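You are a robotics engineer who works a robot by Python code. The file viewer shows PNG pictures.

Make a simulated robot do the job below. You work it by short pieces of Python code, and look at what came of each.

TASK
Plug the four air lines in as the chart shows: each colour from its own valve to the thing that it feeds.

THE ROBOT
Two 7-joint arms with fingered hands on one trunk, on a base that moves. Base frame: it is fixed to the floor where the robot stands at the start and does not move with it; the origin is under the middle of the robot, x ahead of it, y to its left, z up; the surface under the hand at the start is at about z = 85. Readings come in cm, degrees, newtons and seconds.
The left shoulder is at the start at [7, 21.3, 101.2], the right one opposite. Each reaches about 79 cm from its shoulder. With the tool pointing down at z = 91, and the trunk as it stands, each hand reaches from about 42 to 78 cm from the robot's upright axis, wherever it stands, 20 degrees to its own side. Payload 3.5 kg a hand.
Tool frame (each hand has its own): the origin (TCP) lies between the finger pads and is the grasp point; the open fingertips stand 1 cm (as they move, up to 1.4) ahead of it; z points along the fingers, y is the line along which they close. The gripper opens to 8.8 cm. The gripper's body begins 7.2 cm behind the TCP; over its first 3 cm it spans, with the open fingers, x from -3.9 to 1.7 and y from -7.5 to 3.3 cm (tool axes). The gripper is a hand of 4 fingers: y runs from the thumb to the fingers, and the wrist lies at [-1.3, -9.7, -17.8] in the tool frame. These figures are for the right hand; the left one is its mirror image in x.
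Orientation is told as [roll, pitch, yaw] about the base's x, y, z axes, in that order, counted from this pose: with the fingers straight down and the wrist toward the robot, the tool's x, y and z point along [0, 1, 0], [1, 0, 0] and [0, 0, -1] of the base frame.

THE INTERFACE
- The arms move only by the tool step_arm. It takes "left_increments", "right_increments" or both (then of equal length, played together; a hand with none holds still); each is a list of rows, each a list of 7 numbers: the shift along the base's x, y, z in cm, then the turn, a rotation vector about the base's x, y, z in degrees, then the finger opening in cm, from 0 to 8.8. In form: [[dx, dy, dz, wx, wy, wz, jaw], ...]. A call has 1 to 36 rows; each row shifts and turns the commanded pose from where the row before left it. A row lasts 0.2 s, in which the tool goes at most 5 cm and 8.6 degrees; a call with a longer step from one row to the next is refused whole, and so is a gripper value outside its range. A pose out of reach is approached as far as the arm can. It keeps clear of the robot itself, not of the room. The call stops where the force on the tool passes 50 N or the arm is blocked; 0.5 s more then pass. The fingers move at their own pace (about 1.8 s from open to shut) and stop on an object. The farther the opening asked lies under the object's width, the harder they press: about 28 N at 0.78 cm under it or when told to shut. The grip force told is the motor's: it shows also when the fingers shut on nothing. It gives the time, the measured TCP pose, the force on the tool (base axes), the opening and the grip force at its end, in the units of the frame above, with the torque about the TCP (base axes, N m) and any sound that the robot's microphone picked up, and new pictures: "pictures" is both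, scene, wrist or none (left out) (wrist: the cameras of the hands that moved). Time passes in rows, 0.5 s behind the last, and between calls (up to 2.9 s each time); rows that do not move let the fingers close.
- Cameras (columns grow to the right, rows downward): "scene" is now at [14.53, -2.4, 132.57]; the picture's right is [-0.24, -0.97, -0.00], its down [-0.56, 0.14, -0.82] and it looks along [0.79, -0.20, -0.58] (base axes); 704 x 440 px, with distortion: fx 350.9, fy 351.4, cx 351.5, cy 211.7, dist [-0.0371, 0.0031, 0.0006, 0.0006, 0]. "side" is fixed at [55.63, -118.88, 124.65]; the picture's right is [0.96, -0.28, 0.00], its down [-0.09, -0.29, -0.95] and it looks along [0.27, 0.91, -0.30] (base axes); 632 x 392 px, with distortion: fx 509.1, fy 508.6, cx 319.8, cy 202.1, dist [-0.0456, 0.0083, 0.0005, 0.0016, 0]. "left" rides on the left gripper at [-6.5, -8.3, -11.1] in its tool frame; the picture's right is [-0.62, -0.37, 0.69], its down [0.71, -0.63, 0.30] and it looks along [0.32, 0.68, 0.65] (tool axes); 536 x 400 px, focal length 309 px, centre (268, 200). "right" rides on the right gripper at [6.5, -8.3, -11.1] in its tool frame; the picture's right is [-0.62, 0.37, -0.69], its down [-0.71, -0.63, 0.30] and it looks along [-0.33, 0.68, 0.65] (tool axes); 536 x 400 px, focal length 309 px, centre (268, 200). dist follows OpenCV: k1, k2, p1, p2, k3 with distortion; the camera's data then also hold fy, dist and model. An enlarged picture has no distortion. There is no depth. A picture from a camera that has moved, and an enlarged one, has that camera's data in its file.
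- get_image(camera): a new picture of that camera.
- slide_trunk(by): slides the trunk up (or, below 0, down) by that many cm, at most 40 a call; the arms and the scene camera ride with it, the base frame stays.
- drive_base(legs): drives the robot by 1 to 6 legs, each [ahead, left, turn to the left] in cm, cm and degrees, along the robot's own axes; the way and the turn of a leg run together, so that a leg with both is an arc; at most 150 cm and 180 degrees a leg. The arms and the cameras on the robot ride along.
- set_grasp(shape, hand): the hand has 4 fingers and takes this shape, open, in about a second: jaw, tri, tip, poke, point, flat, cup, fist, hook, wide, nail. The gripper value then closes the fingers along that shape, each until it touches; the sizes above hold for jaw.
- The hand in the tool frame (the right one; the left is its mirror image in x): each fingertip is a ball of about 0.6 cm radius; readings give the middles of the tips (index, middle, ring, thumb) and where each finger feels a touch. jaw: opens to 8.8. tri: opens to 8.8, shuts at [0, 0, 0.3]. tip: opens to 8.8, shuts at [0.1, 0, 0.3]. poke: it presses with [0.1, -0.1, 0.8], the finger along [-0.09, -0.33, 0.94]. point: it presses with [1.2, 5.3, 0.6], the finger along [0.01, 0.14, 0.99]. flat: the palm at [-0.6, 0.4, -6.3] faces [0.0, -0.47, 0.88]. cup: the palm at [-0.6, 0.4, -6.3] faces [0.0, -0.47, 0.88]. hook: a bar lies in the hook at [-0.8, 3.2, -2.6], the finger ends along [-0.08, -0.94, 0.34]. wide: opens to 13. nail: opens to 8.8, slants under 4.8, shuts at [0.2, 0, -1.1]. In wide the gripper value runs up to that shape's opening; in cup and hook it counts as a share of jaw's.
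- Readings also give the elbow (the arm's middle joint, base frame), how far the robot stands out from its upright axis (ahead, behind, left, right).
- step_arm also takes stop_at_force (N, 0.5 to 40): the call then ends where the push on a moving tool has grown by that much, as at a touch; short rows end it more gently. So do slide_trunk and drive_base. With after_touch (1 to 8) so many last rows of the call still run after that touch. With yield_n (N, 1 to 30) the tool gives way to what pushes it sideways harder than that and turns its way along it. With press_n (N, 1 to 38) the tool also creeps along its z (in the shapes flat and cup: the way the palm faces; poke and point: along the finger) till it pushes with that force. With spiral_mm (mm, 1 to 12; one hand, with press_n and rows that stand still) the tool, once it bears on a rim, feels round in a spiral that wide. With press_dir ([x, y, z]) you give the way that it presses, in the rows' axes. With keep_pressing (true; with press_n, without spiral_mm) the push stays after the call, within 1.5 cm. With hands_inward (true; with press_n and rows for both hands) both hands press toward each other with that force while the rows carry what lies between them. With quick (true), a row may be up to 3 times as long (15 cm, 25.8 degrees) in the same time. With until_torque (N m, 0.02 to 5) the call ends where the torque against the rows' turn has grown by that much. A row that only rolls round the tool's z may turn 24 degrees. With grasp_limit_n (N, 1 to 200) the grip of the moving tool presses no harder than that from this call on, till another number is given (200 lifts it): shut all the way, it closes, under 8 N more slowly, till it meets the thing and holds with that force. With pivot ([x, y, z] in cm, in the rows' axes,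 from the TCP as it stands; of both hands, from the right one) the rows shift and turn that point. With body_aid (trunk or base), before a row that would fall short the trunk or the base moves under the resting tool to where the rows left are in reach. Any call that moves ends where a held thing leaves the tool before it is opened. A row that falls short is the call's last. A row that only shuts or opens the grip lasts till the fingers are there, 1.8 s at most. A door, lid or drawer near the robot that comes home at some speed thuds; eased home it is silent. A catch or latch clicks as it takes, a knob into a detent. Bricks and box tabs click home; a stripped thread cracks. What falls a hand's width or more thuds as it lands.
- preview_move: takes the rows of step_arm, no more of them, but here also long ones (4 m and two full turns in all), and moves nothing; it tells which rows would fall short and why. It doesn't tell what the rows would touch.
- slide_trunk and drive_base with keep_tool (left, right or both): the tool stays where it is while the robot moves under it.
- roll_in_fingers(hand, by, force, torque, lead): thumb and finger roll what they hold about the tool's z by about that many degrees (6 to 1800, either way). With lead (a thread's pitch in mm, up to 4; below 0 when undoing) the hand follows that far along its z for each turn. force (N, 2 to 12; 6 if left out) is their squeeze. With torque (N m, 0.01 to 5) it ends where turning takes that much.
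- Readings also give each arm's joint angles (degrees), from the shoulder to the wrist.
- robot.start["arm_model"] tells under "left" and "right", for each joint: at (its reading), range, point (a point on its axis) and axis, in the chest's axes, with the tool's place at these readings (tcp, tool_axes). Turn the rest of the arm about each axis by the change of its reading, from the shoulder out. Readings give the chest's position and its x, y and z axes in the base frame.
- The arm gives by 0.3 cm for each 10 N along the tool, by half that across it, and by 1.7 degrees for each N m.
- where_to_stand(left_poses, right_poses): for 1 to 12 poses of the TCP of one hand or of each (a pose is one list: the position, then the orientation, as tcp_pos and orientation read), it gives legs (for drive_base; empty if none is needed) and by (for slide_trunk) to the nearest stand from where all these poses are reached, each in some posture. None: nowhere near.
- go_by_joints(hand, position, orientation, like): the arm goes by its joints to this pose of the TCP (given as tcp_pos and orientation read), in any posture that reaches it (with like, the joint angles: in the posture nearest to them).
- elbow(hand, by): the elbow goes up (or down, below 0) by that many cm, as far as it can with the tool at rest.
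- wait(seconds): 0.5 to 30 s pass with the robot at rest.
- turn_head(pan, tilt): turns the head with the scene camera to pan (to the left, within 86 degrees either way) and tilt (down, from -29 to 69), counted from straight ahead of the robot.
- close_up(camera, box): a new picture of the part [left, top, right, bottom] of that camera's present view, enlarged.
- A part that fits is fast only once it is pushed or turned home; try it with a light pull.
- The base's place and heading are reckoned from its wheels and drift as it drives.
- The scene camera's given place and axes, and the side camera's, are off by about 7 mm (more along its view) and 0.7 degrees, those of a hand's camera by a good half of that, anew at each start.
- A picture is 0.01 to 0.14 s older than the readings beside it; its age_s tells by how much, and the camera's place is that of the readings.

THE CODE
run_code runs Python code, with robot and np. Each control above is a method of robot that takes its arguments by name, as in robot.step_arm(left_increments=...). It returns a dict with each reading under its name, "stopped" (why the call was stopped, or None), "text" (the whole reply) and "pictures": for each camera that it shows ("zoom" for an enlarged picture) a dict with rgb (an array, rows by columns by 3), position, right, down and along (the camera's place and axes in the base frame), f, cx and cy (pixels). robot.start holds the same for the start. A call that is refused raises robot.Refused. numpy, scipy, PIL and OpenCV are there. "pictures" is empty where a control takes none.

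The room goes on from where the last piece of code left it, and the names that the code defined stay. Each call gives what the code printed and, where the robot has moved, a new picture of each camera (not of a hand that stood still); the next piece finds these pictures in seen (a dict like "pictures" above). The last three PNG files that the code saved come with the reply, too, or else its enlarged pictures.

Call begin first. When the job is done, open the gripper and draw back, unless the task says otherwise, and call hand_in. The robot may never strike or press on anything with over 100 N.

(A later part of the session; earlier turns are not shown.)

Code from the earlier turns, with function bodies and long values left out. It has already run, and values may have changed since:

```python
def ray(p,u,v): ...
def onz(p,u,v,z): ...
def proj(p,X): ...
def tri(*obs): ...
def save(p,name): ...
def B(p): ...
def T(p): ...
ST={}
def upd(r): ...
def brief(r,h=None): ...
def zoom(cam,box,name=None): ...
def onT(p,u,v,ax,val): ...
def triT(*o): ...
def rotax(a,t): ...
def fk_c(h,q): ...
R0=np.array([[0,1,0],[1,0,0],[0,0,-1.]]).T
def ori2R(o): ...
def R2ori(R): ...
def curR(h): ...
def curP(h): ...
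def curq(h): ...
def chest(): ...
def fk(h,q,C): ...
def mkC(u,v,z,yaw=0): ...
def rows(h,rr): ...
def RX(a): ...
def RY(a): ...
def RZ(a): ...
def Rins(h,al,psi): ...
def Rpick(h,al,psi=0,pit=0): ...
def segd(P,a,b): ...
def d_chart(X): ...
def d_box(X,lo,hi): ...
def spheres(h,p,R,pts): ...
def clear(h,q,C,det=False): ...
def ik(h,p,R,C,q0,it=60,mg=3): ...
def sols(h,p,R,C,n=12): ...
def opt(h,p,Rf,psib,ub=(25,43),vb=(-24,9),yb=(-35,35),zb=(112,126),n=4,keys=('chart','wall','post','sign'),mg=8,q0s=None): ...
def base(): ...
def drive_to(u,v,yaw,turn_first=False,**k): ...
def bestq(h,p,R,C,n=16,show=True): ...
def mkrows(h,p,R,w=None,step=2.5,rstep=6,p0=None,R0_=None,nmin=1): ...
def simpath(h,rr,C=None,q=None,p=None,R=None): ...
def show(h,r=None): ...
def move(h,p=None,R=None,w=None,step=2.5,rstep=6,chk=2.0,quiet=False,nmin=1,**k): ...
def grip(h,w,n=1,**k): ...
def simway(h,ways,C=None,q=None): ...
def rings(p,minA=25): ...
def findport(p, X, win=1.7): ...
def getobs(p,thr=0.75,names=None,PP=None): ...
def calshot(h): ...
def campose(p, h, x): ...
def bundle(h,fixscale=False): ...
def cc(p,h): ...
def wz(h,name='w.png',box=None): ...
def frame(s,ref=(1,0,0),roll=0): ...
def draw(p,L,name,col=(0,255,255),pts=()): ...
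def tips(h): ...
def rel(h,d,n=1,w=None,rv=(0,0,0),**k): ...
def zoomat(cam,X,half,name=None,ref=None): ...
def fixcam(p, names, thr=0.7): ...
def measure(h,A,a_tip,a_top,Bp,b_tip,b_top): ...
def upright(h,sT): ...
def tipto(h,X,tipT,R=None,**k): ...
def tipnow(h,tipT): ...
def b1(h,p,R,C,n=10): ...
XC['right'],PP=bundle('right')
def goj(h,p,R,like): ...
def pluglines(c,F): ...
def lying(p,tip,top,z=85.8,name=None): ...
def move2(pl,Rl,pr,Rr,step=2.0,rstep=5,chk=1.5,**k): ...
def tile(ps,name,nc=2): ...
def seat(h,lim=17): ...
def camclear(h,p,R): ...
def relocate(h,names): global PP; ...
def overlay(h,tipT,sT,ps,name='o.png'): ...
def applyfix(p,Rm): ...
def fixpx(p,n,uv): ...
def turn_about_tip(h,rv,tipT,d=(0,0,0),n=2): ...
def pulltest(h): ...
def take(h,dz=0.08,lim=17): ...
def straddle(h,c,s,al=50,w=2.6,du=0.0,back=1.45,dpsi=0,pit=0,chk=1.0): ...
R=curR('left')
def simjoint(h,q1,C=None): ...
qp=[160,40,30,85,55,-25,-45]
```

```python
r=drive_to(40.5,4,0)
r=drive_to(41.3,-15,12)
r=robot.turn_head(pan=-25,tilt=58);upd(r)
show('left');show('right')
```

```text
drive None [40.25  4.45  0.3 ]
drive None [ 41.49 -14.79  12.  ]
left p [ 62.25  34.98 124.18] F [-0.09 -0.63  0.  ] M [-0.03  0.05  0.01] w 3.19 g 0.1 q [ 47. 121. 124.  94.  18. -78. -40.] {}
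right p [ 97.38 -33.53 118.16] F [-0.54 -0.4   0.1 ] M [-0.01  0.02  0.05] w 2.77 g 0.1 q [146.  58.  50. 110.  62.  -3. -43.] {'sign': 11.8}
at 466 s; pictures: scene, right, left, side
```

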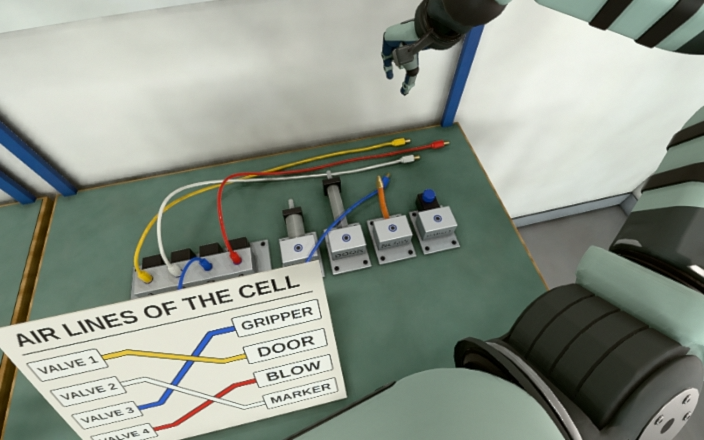

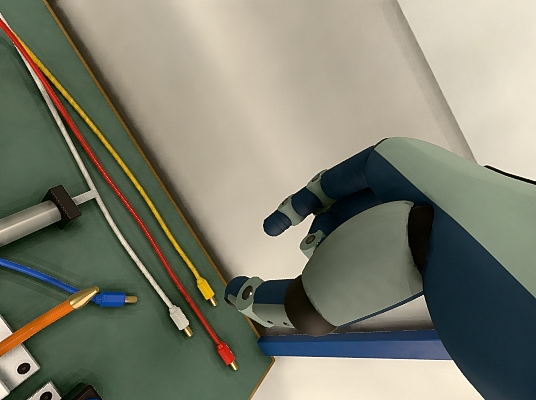

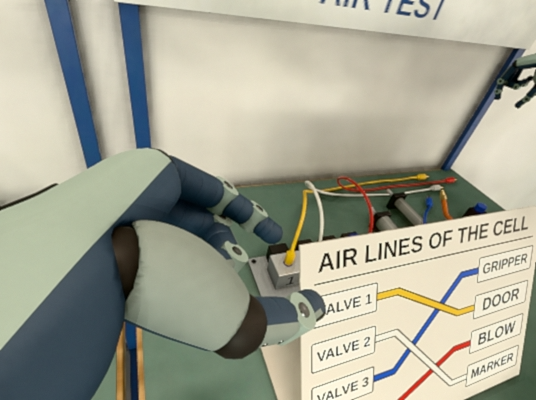

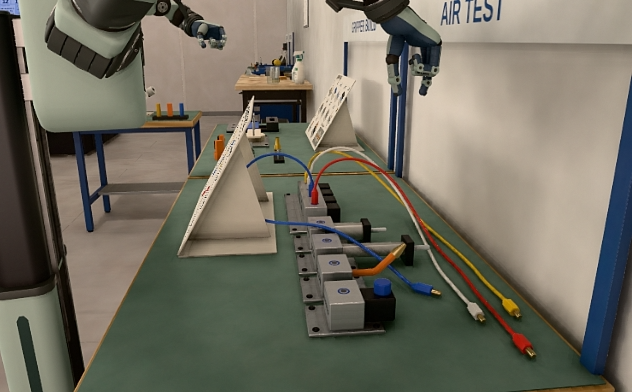

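```python
pa=cc(zoom('right',[0,170,260,400],'a.png'),'right')
move('right',[96,-42,104],RZ(30)@RX(15)@R0)
relocate('right',['G','D','B','M'])
pb=cc(zoom('right',[0,60,300,330],'b.png'),'right')
ps=zoom('side',[330,225,500,330],'s.png')
```

```text
right p [ 95.91 -42.26 103.81] F [ 0.51 -0.01 -0.6 ] M [ 0.01  0.   -0.05] w 2.77 g 0.2 q [134.  80.  38.  98.  42. -18. -79.] {}
  > right joints allow a turn about the tool's z of: [290.0, -200.0]
at 468 s; pictures: scene, right, side, a.png, b.png, s.png
```

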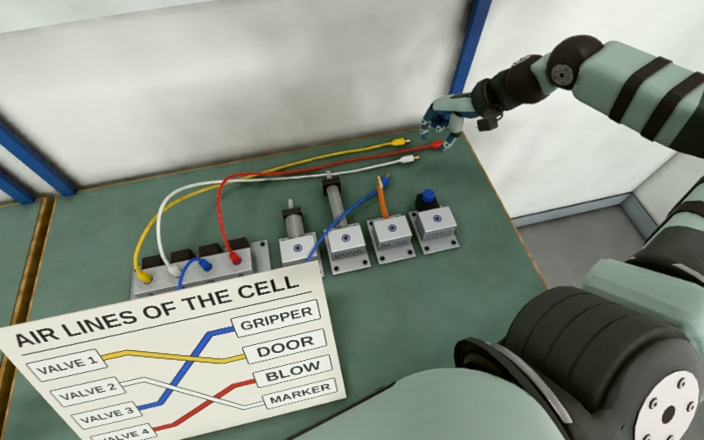

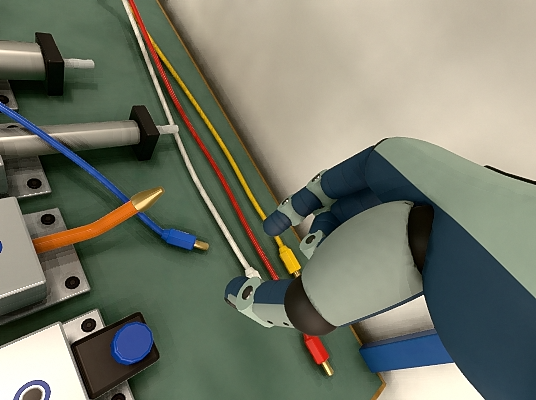

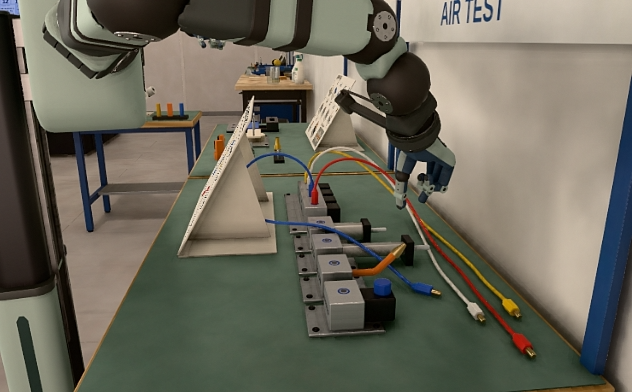

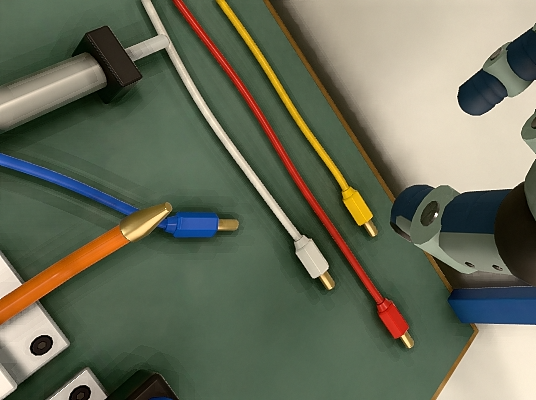

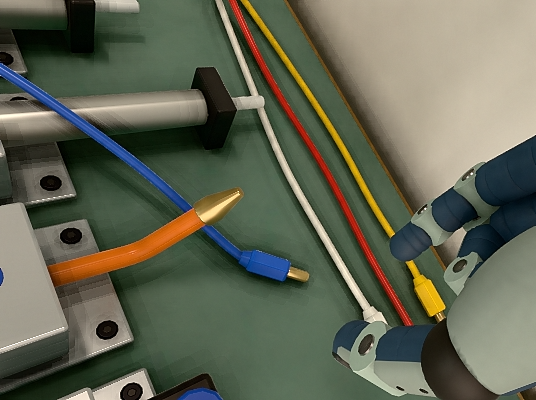

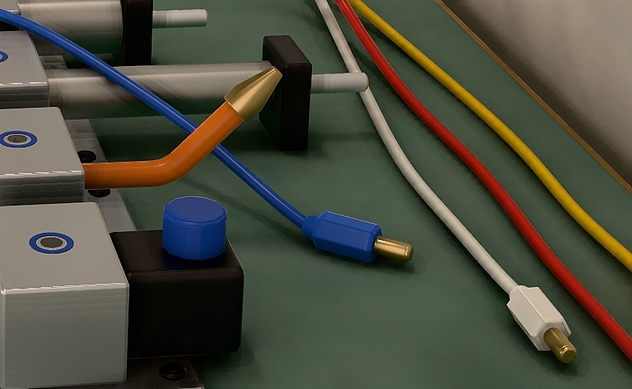

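```python
print('nozzle tip',triT((pa,169,206),(pb,240,192)),triT((pb,240,192),(ps,277,70)))
print('nozzle bend',triT((pb,135,252),(ps,175,168)))
print('rod end',triT((pa,165,40),(pb,262,101)),triT((pb,262,101),(ps,365,82)))
print('knob',triT((cc(seen['right'],'right'),133,342),(ps,195,210)))
print('blue',triT((pa,238,225),(pb,307,277)),triT((pb,307,277),(ps,410,253)))
cB,sB=lying(pb,(307,277),(241,257),name='ol.png')
cB2,sB2=lying(pa,(238,225),(166,224))
cW,sW=lying(pa,(331,286),(299,238));cY,sY=lying(pa,(374,234),(347,190));cR,sR=lying(pa,(410,344),(381,301))
print(PP['M'],findport(cc(seen['right'],'right'),PP['M']))
```

```text
nozzle tip (array([ 98.1 , -32.43,  93.02]), [0.02, 0.02]) (array([ 97.96, -32.42,  92.97]), [0.17, 0.17])
nozzle bend (array([ 93.22, -32.33,  88.31]), [0.13, 0.13])
rod end (array([105.67, -22.59,  88.09]), [0.1, 0.1]) (array([105.57, -22.6 ,  87.99]), [0.23, 0.23])
knob (array([ 91.96, -42.25,  91.26]), [0.13, 0.13])
blue (array([103.06, -37.02,  86.42]), [0.01, 0.01]) (array([103.05, -36.93,  86.  ]), [0.21, 0.21])
tip [103.39 -36.88  85.8 ] top [ 99.58 -33.8   85.8 ] len 4.9 dir -39.0 hexfront [102.18 -35.91  85.8 ]
tip [103.3  -37.14  85.8 ] top [ 99.42 -33.91  85.8 ] len 5.05 dir -39.8 hexfront [102.05 -36.1   85.8 ]
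tip [106.57 -46.01  85.8 ] top [106.6  -41.12  85.8 ] len 4.89 dir -90.4 hexfront [106.58 -44.46  85.8 ]
tip [112.44 -45.55  85.8 ] top [112.58 -40.78  85.8 ] len 4.77 dir -91.8 hexfront [112.48 -44.06  85.8 ]
tip [109.49 -55.2   85.8 ] top [109.46 -50.35  85.8 ] len 4.85 dir -89.6 hexfront [109.48 -53.68  85.8 ]
[ 86.23 -42.55  90.1 ] (array([ 86.41, -42.17,  90.1 ]), array([ 31.95, 396.6 ]), 0.32136955857276917)
at 468 s; pictures: ol.png
```

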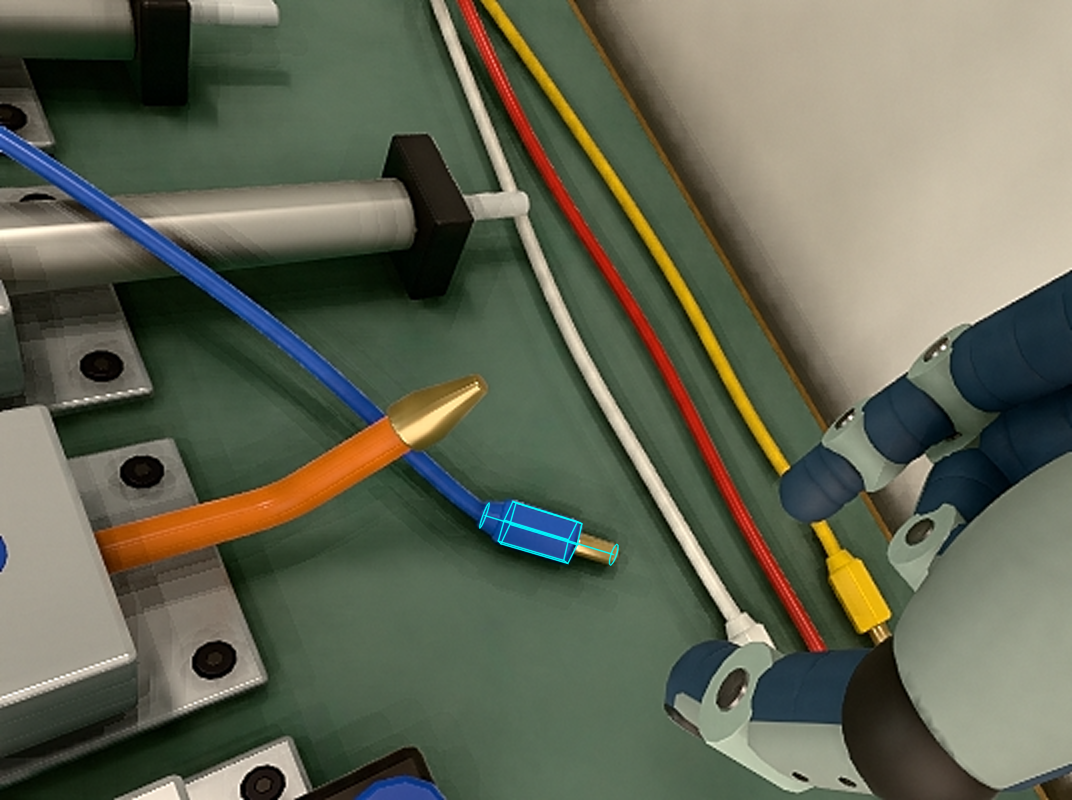

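```python
cB=(cB+cB2)/2;g=cB-1.35*sB;RB=Rpick('right',97,51);print(g)
simway('right',[([g[0]+1,g[1]-1,92],RB),([g[0],g[1],86],RB),([103.5,-34,88],RB),([101,-33,100],RB),([88,-42,101],RZ(20)@R0),([77,-45,96],RZ(0)@R0),([76,-46,86],RZ(-5)@R0),([76,-46,86],Rpick('right',50,-5))])
```

```text
[101.07 -35.15  85.8 ]
[102.07 -36.15  92.  ] e 0 [100.  52.  39.  74.  10. -27. -86.] {'table': (9.0, 20), 'wall': (9.1, 18), 'blocks': (8.1, 19)}
[101.07 -35.15  86.  ] e 0 [ 89.  49.  41.  69.   3. -25. -86.] {'table': (3.0, 20), 'wall': (9.5, 18), 'blocks': (4.6, 19)}
[103.5 -34.   88. ] e 0 [ 90.  46.  42.  65.   5. -28. -83.] {'table': (4.0, 20), 'wall': (7.7, 18), 'blocks': (6.0, 19)}
[101. -33. 100.] e 0 [115.  54.  38.  86.  21. -24. -82.] {'table': (7.4, 20), 'wall': (8.2, 18), 'blocks': (7.9, 19)}
[ 88. -42. 101.] e 0 [147. 100.  35. 128.  61.  19. -73.] {}
[ 77. -45.  96.] e 1.4 [141. 136.  50. 141.  81.  33. -73.] {'blocks': (7.4, 20)}
[ 76. -46.  86.] e 0.7 [ 127.  144.   27.  132.   29.   45. -112.] {'table': (3.0, 20), 'blocks': (2.9, 20)}
[ 76. -46.  86.] e 2.8 [167. 125. -25. 129.  60. 104. -73.] {'table': (2.2, 20), 'blocks': (2.2, 18)}
at 468 s; pictures: none, as the robot has not moved
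```

```python
move('right',[g[0]+1.2,g[1]-1.0,94],RB,w=2.7,step=1.5,rstep=4,stop_at_force=5)
move('right',[g[0],g[1],88.5],RB,step=0.8,stop_at_force=4)
zR=wz('right','wr.png',[120,150,320,350]);s_=zoomat('side',[99,-35,90],7,'s.png')
draw(zR,pluglines(cB,frame(sB,np.cross(sB,[0,0,1]))),'ol.png',pts=tips('right'));
```

```text
right p [102.45 -35.89  94.25] F [-0.22  0.67 -0.2 ] M [-0.04  0.01  0.03] w 2.73 g 0.1 q [105.  53.  38.  77.  13. -27. -86.] {'table': 11.3, 'wall': 9.0, 'blocks': 9.8}
  > right joints allow a turn about the tool's z of: [140.0, -60.0]
right p [100.88 -35.22  88.27] F [ 0.64  0.42 -0.2 ] M [0.05 0.04 0.01] w 2.73 g 0.1 q [ 93.  52.  42.  74.   8. -24. -88.] {'table': 5.5, 'wall': 10.5, 'blocks': 5.0}
  > right joints allow a turn about the tool's z of: [140.0, -50.0]
at 478 s; pictures: scene, right, side, wr.png, s.png, ol.png
```

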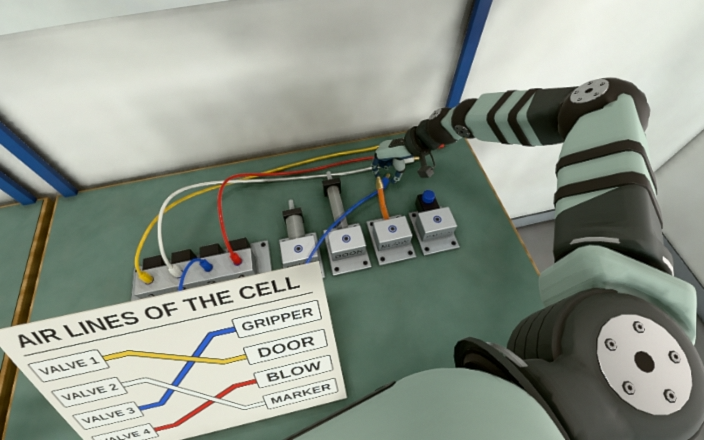

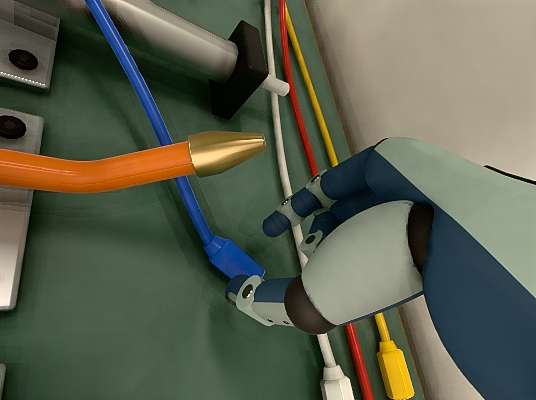

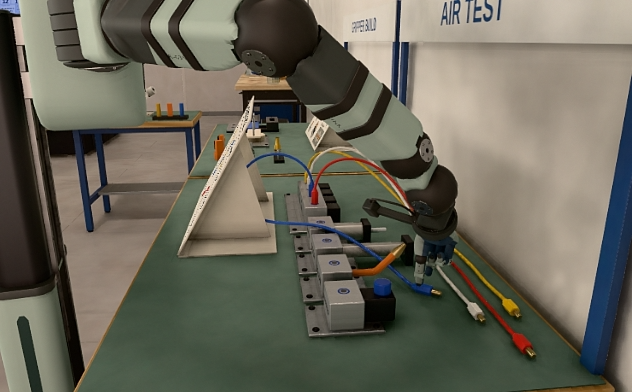

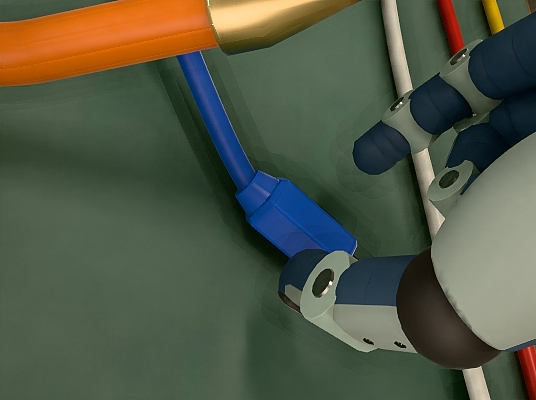

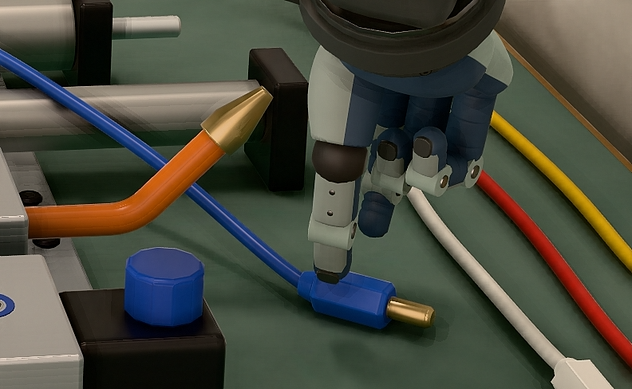

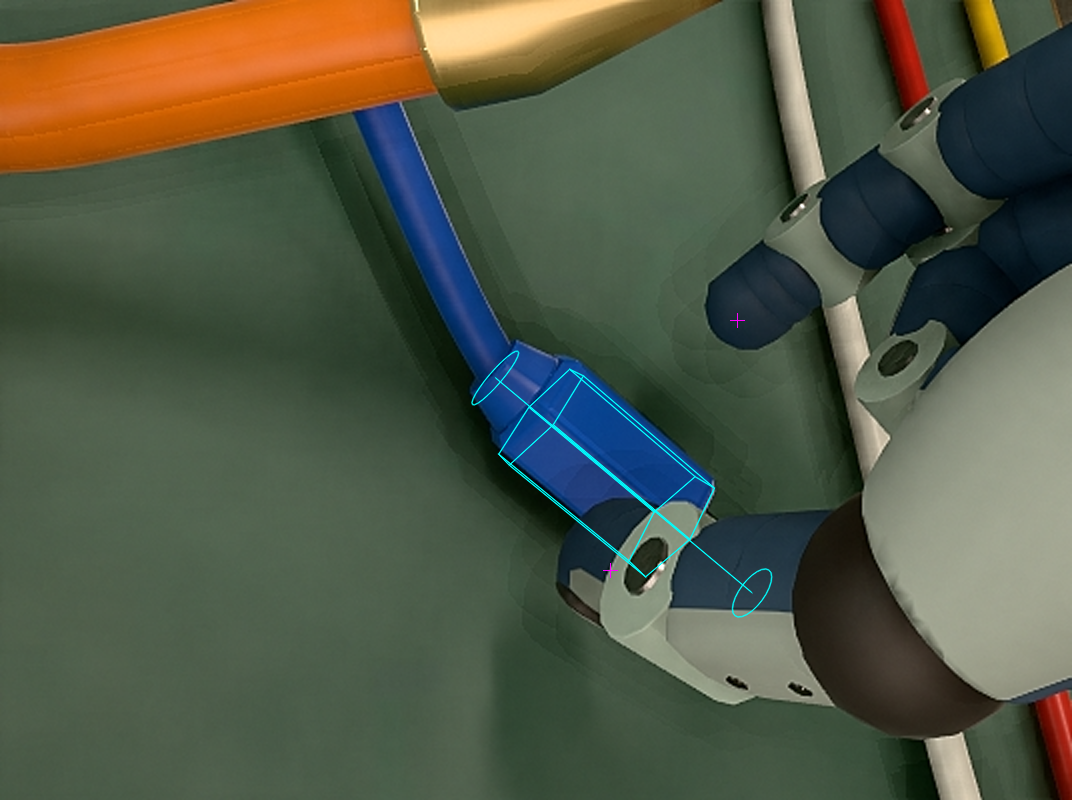

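```python
move('right',[g[0]+0.05,g[1]+0.1,86.8],RB,step=0.5,stop_at_force=4,quiet=True)
move('right',[g[0]+0.05,g[1]+0.1,85.6],RB,step=0.13,stop_at_force=3);print(tips('right'))
z=take('right',dz=0.08,lim=15)
rel('right',[1.2,0.8,2.5],n=5)
z=wz('right');s_=zoomat('side',[99,-35,90],7,'s.png');print(ST['right_fingertips'])
```

```text
right p [101.21 -34.97  85.96] F [ 0.43 -0.74  1.1 ] M [-0.03  0.02 -0.01] w 2.78 g 0.1 q [ 88.  50.  43.  70.   4. -24. -87.] {'table': 3.2, 'wall': 10.3, 'blocks': 4.5}
  STOPPED stopped in row 11 (right hand): the force on the tool changed by as much as was asked; the commanded pose now lies on the row's line, as far along as the tool got
  > right_touch: [-, -, -, [-0.48, -2.18, 0.88]]
  > right joints allow a turn about the tool's z of: [130.0, -40.0]
  > stopped in row 11 (right hand): the force on the tool changed by as much as was asked; the commanded pose now lies on the row's line, as far along as the tool got
[array([102.49, -33.42,  85.52]), array([ 99.84, -36.58,  85.73])]
right p [101.11 -34.91  86.  ] F [ 0.15 -0.28 -0.2 ] M [-0.03  0.02 -0.03] w 1.49 g 15.4 q [ 89.  50.  43.  70.   5. -24. -87.] {'table': 3.2, 'wall': 10.3, 'blocks': 4.4}
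  > left_mean force: [0.18, -0.26, 0.22]
  > right_mean force: [-0.09, 0.06, -0.04]
  > right_touch: [[0.06, 0.94, 0.09], -, -, [-0.03, -0.77, 0.31]]
  > right joints allow a turn about the tool's z of: [130.0, -50.0]
[[-0.08, 1.25, 0.23], [-0.86, -0.31, -4.5], [-2.08, -0.67, -5.07], [-0.02, -1.16, 0.17]]
right p [102.49 -34.    88.62] F [0.56 0.3  0.3 ] M [ 0.03  0.02 -0.01] w 1.48 g 14.9 q [ 93.  49.  42.  71.   7. -24. -86.] {'table': 5.8, 'wall': 9.1, 'blocks': 6.4}
  > right_touch: [[0.02, 0.93, 0.15], -, -, [0.0, -0.85, 0.34]]
  > right joints allow a turn about the tool's z of: [130.0, -50.0]
[[-0.08, 1.25, 0.23], [-0.64, -0.18, -4.9], [-2.09, -0.36, -5.49], [-0.02, -1.16, 0.17]]
at 485 s; pictures: scene, right, side, w0.png, w.png, s.png
```

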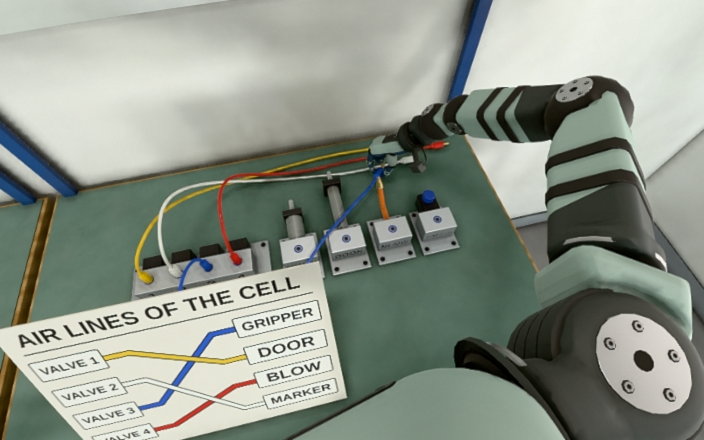

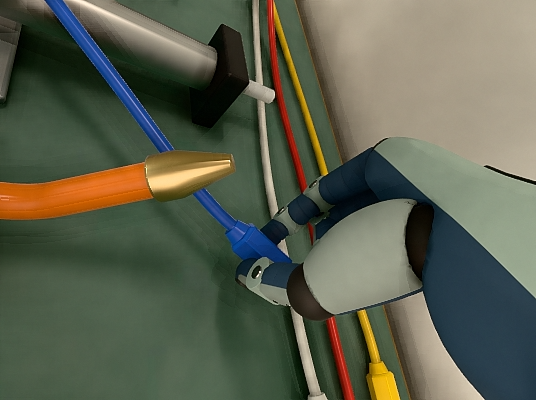

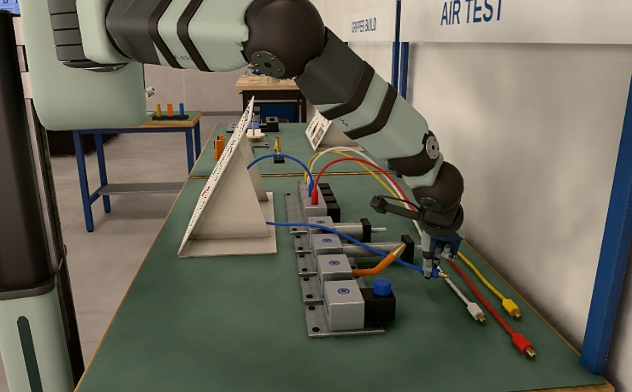

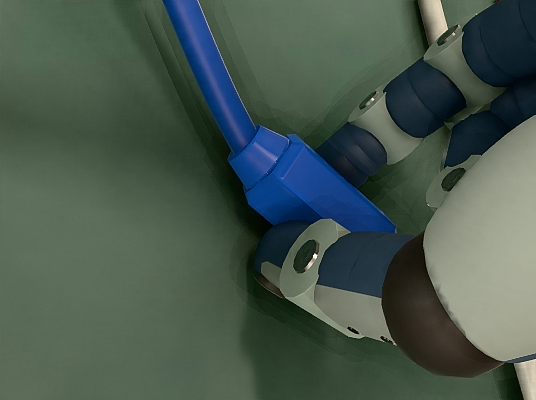

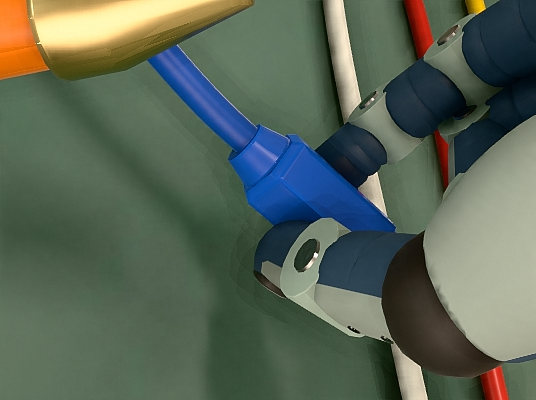

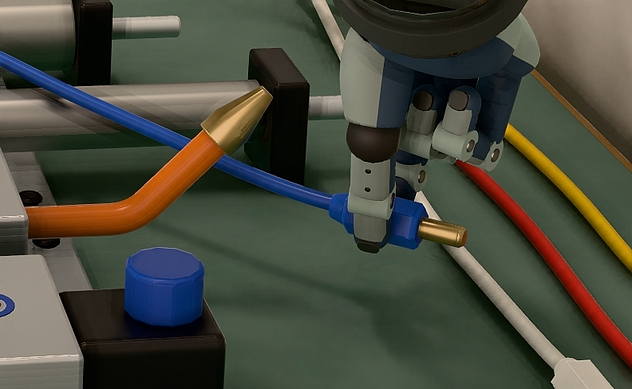

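```python
move('right',[102,-32.5,101],RB,step=1.5,stop_at_force=6)
move('right',[88,-42,102],RZ(22)@R0,step=1.5,rstep=4)
u0,v0,y0=base();d=RZ(y0).T@np.array([24-u0,-17-v0,0])
r=robot.drive_base(legs=[[float(d[0]),float(d[1]),0]],keep_tool='right',stop_at_force=10);upd(r);print(r['stopped'],np.array(base()));show('right');show('left')
r=robot.turn_head(pan=-25,tilt=52);upd(r)
```

```text
right p [101.73 -32.55 100.88] F [-0.33  0.15 -0.4 ] M [0. 0. 0.] w 1.47 g 14.8 q [115.  54.  41.  85.  23. -24. -83.] {'wall': 9.8, 'sign': 11.5}
  > right_touch: [[0.16, 0.93, 0.2], -, -, [0.05, -0.68, 0.39]]
  > right joints allow a turn about the tool's z of: [140.0, -80.0]
right p [ 87.81 -42.33 102.16] F [0.48 0.18 0.1 ] M [-0.03 -0.02 -0.01] w 1.47 g 15.1 q [146. 101.  41. 128.  65.  15. -74.] {}
  > right_touch: [[0.08, 0.9, 0.21], -, -, [0.02, -0.74, 0.31]]
  > right joints allow a turn about the tool's z of: [250.0, -180.0]
None [ 23.81 -17.18  11.8 ]
right p [ 87.83 -42.29 102.14] F [ 0.01  0.51 -1.1 ] M [-0.   -0.04  0.  ] w 1.47 g 15.0 q [121.  58.  39.  88.  31.  -4. -67.] {}
left p [ 44.76  32.75 124.25] F [ 0.58 -0.41 -0.2 ] M [-0.01 -0.02  0.02] w 3.19 g 0.0 q [ 46. 122. 124.  94.  18. -78. -40.] {}
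at 499 s; pictures: scene, right, left, side
```

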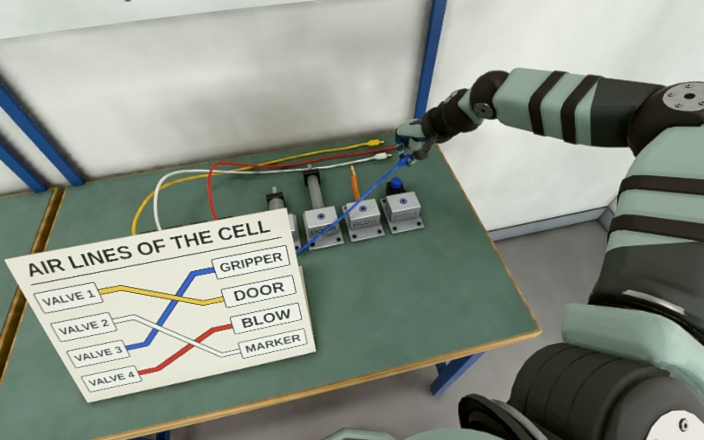

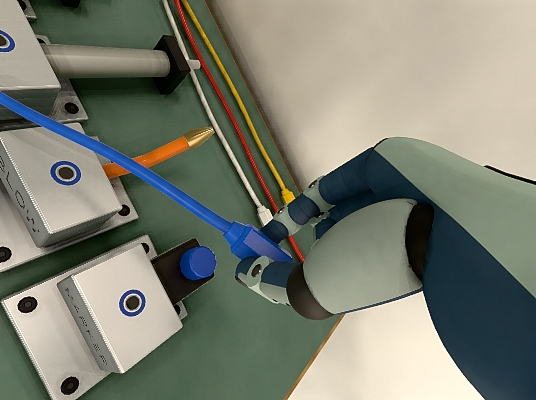

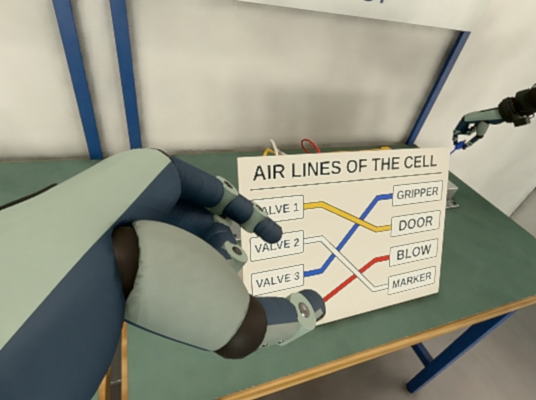

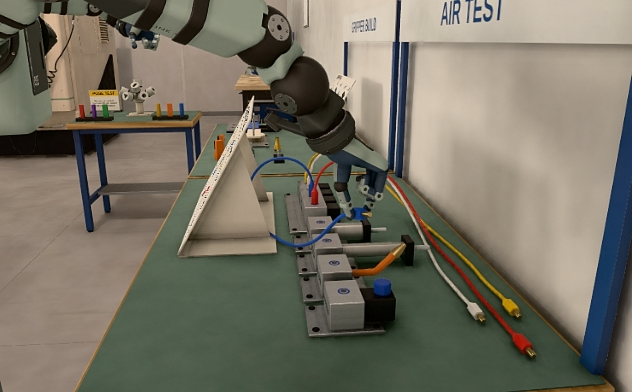

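```python
relocate('right',['B','M'])
Rl=Rpick('right',92,-3)
simway('right',[([76,-43,98],Rl),([75,-43,86],Rl),([75,-43,86],Rpick('right',50,-3))])
move('right',[76,-43,97],Rl,step=1.5,rstep=4,quiet=True)
move('right',[75,-43,87.2],Rl,step=1.2,stop_at_force=5,quiet=True)
move('right',[75,-43,85.8],Rl,step=0.15,stop_at_force=3)
r=grip('right',2.8,3)
move('right',[74.5,-43,91.5],Rpick('right',50,-3),step=1,rstep=4) if rel('right',[0,0,3],n=3) else None
zR=wz('right','wr.png',[86,120,286,320])
```

```text
B [ 86.12 -32.39  90.1 ] 0.92
   M [ 86.05 -42.35  90.1 ] 0.92
shift [0.23 0.13 0.  ]
[ 76. -43.  98.] e 0 [127.  74.  35. 120.  45.  30. -40.] {'blocks': (10.4, 20)}
[ 75. -43.  86.] e 0 [102.  65.  30. 110.  13.  36. -48.] {'table': (3.0, 20), 'blocks': (3.9, 20)}
[ 75. -43.  86.] e 0 [87. 26. 42. 96. 81. 47. -1.] {'chart': (6.1, 10), 'table': (2.3, 20), 'blocks': (3.9, 20)}
right p [ 74.99 -42.92  86.14] F [ 0.54 -0.21  1.7 ] M [ 0.02  0.   -0.03] w 1.47 g 14.3 q [102.  65.  31. 110.  13.  37. -48.] {'table': 3.3, 'blocks': 4.0}
  STOPPED stopped in row 7 (right hand): the force on the tool changed by as much as was asked; the commanded pose now lies on the row's line, as far along as the tool got
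  > right_touch: [[0.11, 0.95, 0.17], -, -, [0.08, -0.64, 0.28]]
  > right joints allow a turn about the tool's z of: [240.0, -230.0]
  > stopped in row 7 (right hand): the force on the tool changed by as much as was asked; the commanded pose now lies on the row's line, as far along as the tool got
right p [ 75.03 -42.84  89.18] F [-0.49 -0.09 -0.1 ] M [-0.02  0.03 -0.03] w 2.93 g 0.0 q [109.  68.  31. 114.  21.  36. -47.] {'table': 6.3, 'blocks': 4.5}
  > right joints allow a turn about the tool's z of: [220.0, -230.0]
right p [ 74.79 -42.86  91.64] F [-1.12  0.62  0.2 ] M [-0.01 -0.03  0.02] w 2.93 g 0.0 q [100.  22.  33. 108.  81.  39.   7.] {'chart': 6.5, 'table': 8.0, 'blocks': 5.6}
  > right joints allow a turn about the tool's z of: [200.0, -230.0]
at 513 s; pictures: scene, right, side, wr.png
```

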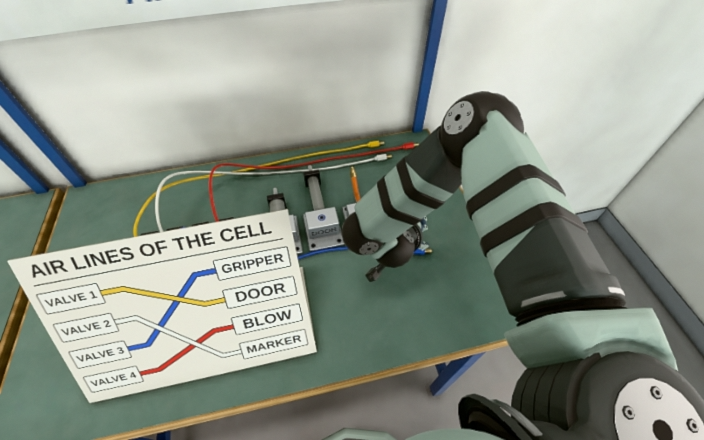

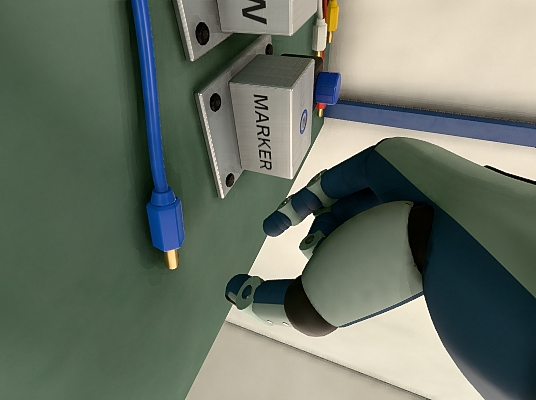

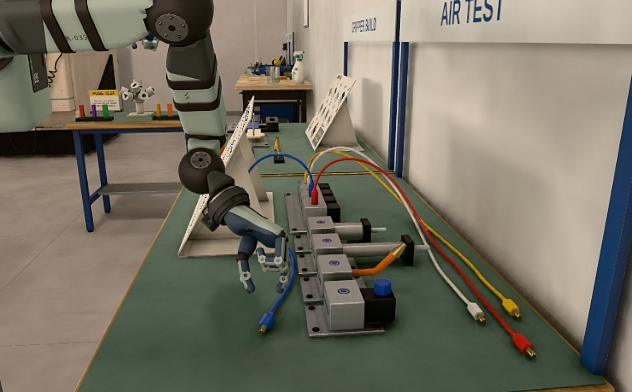

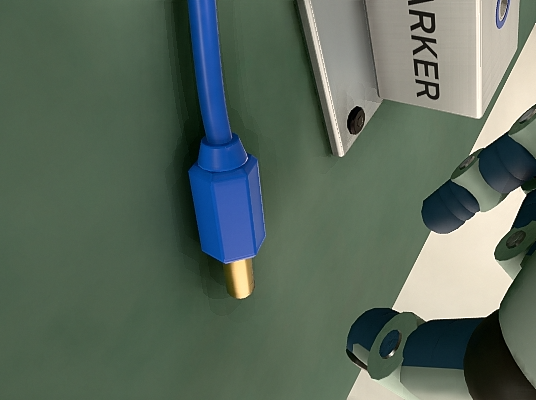

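```python
cB,sB=lying(zR,(241,289),(219,139),name='ol.png')
psi=np.degrees(np.arctan2(sB[1],sB[0]))+90;g=cB-1.45*sB
for al in(47,50):
    s=sols('right',[g[0],g[1],86],Rpick('right',al,psi),chest(),10);print(al,[(x[1].round(0),x[2]['chart']) for x in s[:3]])
simway('right',[([g[0],g[1],88],Rpick('right',47,psi)),([g[0],g[1],86],Rpick('right',47,psi))])
```

```text
tip [ 74.04 -45.69  85.8 ] top [ 75.39 -40.89  85.8 ] len 4.99 dir -105.7 hexfront [ 74.47 -44.15  85.8 ]
47 [(array([ 24.,  36., 143.,  93.,  50., 106., -91.]), (9.1, 11)), (array([  40.,   45.,   99.,   95.,  -36.,  104., -144.]), (9.1, 11)), (array([ 94., -20., -12.,  94.,  41.,   1.,  32.]), (3.0, 10))]
50 [(array([ 22.,  39., 141.,  96.,  39., 102., -98.]), (9.6, 15)), (array([ 95., -18., -10.,  96.,  40.,   5.,  33.]), (3.7, 10)), (array([ 96., -14.,  -5.,  95.,  45.,   7.,  30.]), (3.6, 10))]
[ 74.86 -42.76  88.  ] e 0 [92. 14. 32. 90. 81. 26. 10.] {'chart': (2.4, 10), 'table': (4.2, 20), 'blocks': (3.7, 20)}
[ 74.86 -42.76  86.  ] e 0 [89. 13. 32. 86. 79. 26.  9.] {'chart': (2.4, 10), 'table': (2.2, 20), 'blocks': (3.3, 18)}
at 513 s; pictures: ol.png
```

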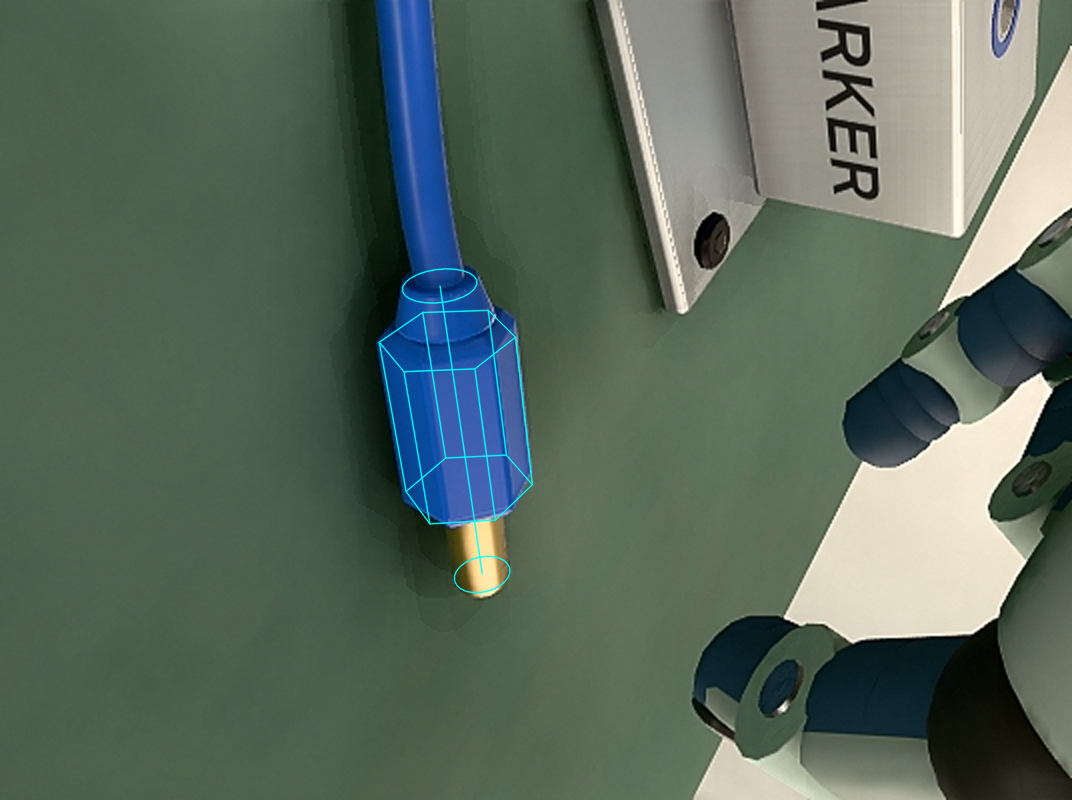

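```python
for Cc in(mkC(20,-24,126,-10),mkC(16,-24,126,-15),mkC(24,-22,126,-12)):
    q,e=ik('right',np.array([g[0],g[1],86]),Rpick('right',47,psi),Cc,[95,35,30,95,50,50,-30]);print(q.round(0),e,clear('right',q,Cc,True)['chart'])
u0,v0,y0=base();d=RZ(y0).T@np.array([22-u0,-23-v0,0])
r=robot.drive_base(legs=[[float(d[0]),float(d[1]),0],[0,0,float(-12-y0)]],keep_tool='right',stop_at_force=10);upd(r);print(r['stopped'],np.array(base()));show('right');show('left')
r=robot.turn_head(pan=0,tilt=52);upd(r)
move('right',[g[0]-0.3,g[1],91],Rpick('right',48,psi),step=1,rstep=3)
zR=wz('right','wr.png',[86,120,286,320])
```

```text
[ 68. -20.  75.  19.  67.  55. -59.] 0 (8.0, 10)
[  58.  -20.  102.   19.    1.   71. -131.] 0.7330615640057208 (9.7, 11)
[ 77. -20.  46.  43.  80.  29. -24.] 0 (3.9, 10)
None [ 22.55 -22.72 -11.8 ]
right p [ 74.62 -42.95  91.52] F [-0.15 -0.33 -0.5 ] M [0.02 0.   0.  ] w 2.93 g 0.0 q [ 93. -13.  45.  72.  75.  28. -19.] {'chart': 8.2, 'table': 8.0, 'blocks': 5.4}
left p [ 61.54  14.3  124.16] F [0.39 0.07 0.7 ] M [-0.03 -0.02  0.01] w 3.19 g 0.0 q [ 47. 122. 124.  95.  17. -78. -40.] {}
right p [ 74.54 -42.79  91.09] F [-0.05  0.3  -1.1 ] M [-0.03 -0.02 -0.02] w 2.93 g 0.0 q [ 86. -21.  44.  51.  82.  20. -20.] {'chart': 4.3, 'table': 7.4, 'blocks': 4.9}
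  > right joints allow a turn about the tool's z of: [0.0, -110.0]
at 522 s; pictures: scene, right, left, side, wr.png
```

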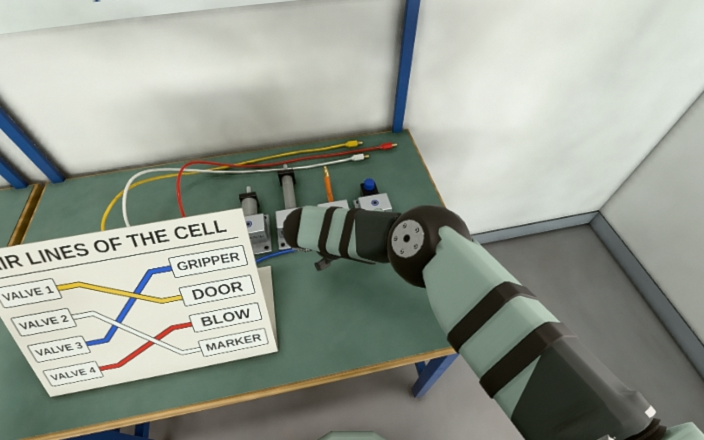

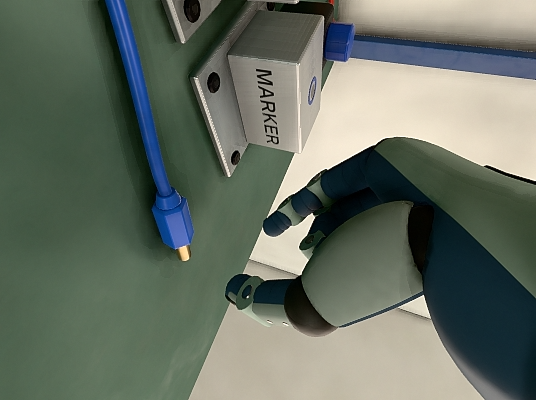

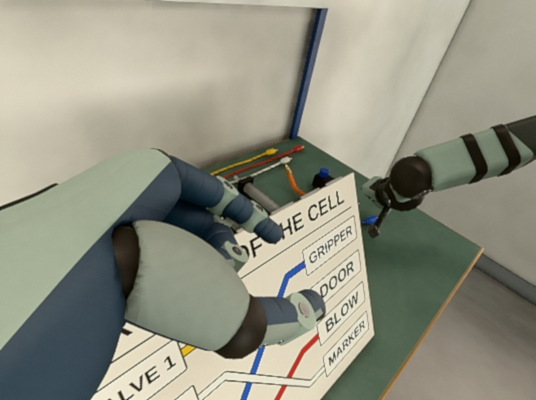

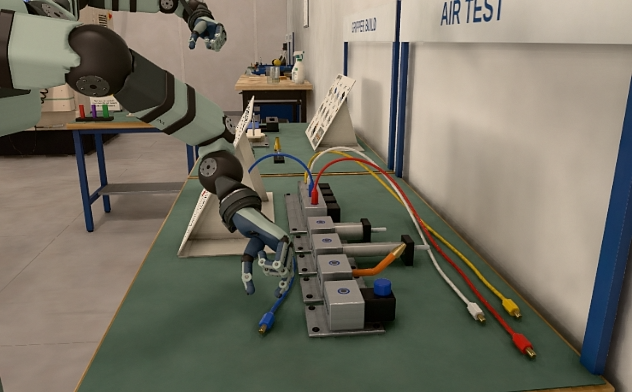

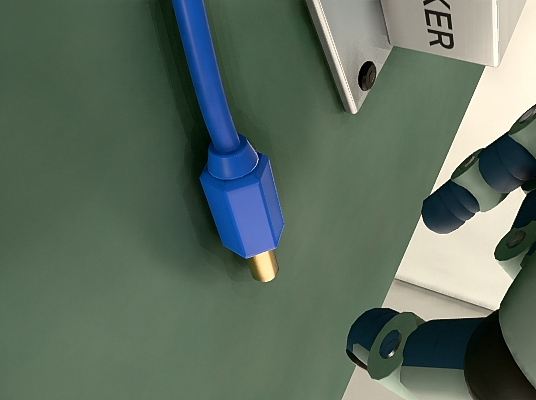

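```python
cB,sB=lying(zR,(265,271),(228,143))
straddle('right',cB,sB,al=48,w=2.6,back=1.45,dpsi=2)
zR=wz('right','wr.png');print(R2ori(curR('right')),R2ori(Rpick('right',48,-14)))
```

```text
tip [ 74.08 -46.12  85.8 ] top [ 75.5  -41.26  85.8 ] len 5.07 dir -106.3 hexfront [ 74.54 -44.56  85.8 ]
right p [ 74.88 -43.17  85.92] F [ 0.49  0.69 -0.4 ] M [-0.02  0.04  0.  ] w 2.77 g 0.0 q [ 77. -23.  37.  40.  75.  21. -24.] {'chart': 4.5, 'table': 2.3, 'blocks': 3.5}
  STOPPED stopped in row 10 (right hand): the force on the tool changed by as much as was asked; the commanded pose now lies on the row's line, as far along as the tool got
  > right joints allow a turn about the tool's z of: [0.0, -100.0]
  > stopped in row 10 (right hand): the force on the tool changed by as much as was asked; the commanded pose now lies on the row's line, as far along as the tool got
goal [ 74.94 -43.16  85.8 ] tips [array([ 76.73, -43.84,  85.73]), array([ 72.87, -42.93,  85.75])]
[-41.9  -0.2 -14.1] [-42.   0. -14.]
at 527 s; pictures: scene, right, side, wr.png
```

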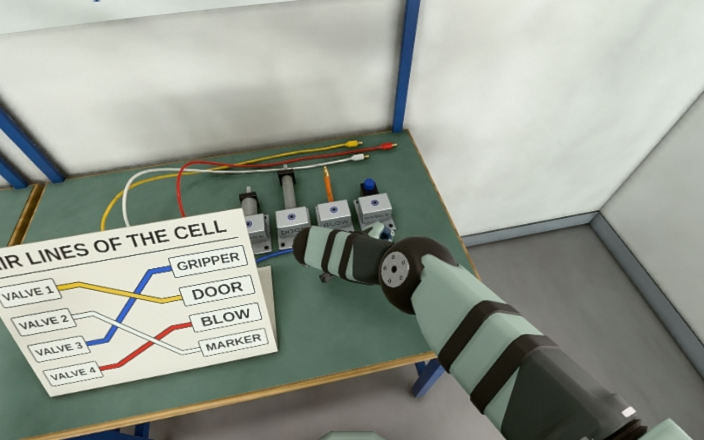

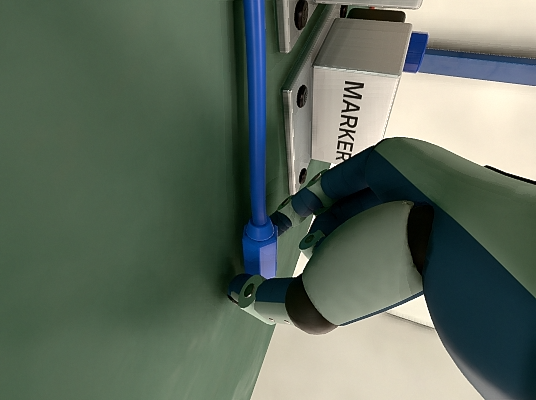

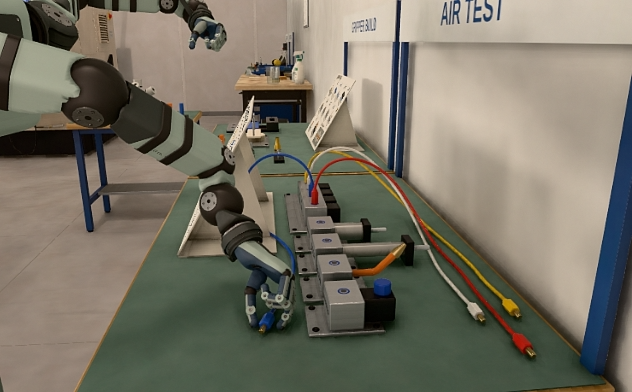

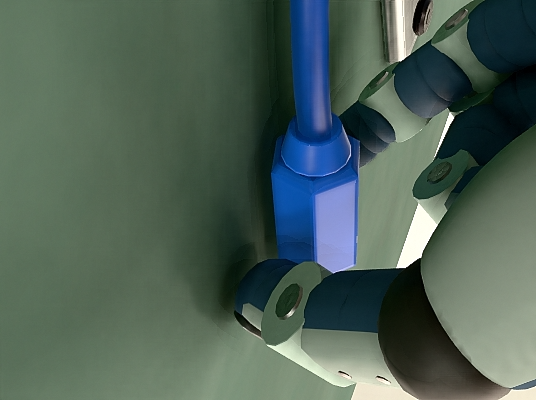

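```python
z=take('right',dz=0.12,lim=17)
move('right',curP('right')+[0,0.5,3],Rpick('right',55,-10),step=0.6,rstep=2)
z=wz('right');s_=zoomat('side',curP('right'),4,'s.png');print(ST['right_fingertips'])
```

```text
right p [ 74.91 -43.2   86.02] F [-0.54  0.21 -0.3 ] M [0.01 0.01 0.  ] w 1.01 g 17.1 q [ 78. -23.  38.  41.  75.  21. -24.] {'chart': 4.5, 'table': 2.4, 'blocks': 3.5}
  > left_mean force: [-0.12, -0.03, -0.15]
  > right_mean force: [-0.11, -0.08, 0.16]
  > right_touch: [[0.07, 0.75, 0.25], -, -, [0.01, -0.72, 0.16]]
  > right joints allow a turn about the tool's z of: [0.0, -100.0]
[[0.1, 0.85, 0.27], [-0.71, -0.3, -4.69], [-2.0, -0.57, -5.17], [0.05, -1.18, 0.15]]
right p [ 74.89 -42.7   88.96] F [0.1  0.02 0.5 ] M [-0.03 -0.02 -0.01] w 1.01 g 17.2 q [ 89. -14.  44.  64.  72.  24. -17.] {'chart': 7.6, 'table': 5.6, 'blocks': 4.0}
  > right_touch: [[0.11, 0.71, 0.36], -, -, [-0.02, -0.8, 0.17]]
  > right joints allow a turn about the tool's z of: [20.0, -110.0]
[[0.1, 0.85, 0.27], [-0.59, -0.32, -4.92], [-2.18, -0.44, -5.42], [0.05, -1.18, 0.15]]
at 531 s; pictures: scene, right, side, w0.png, w.png, s.png
```

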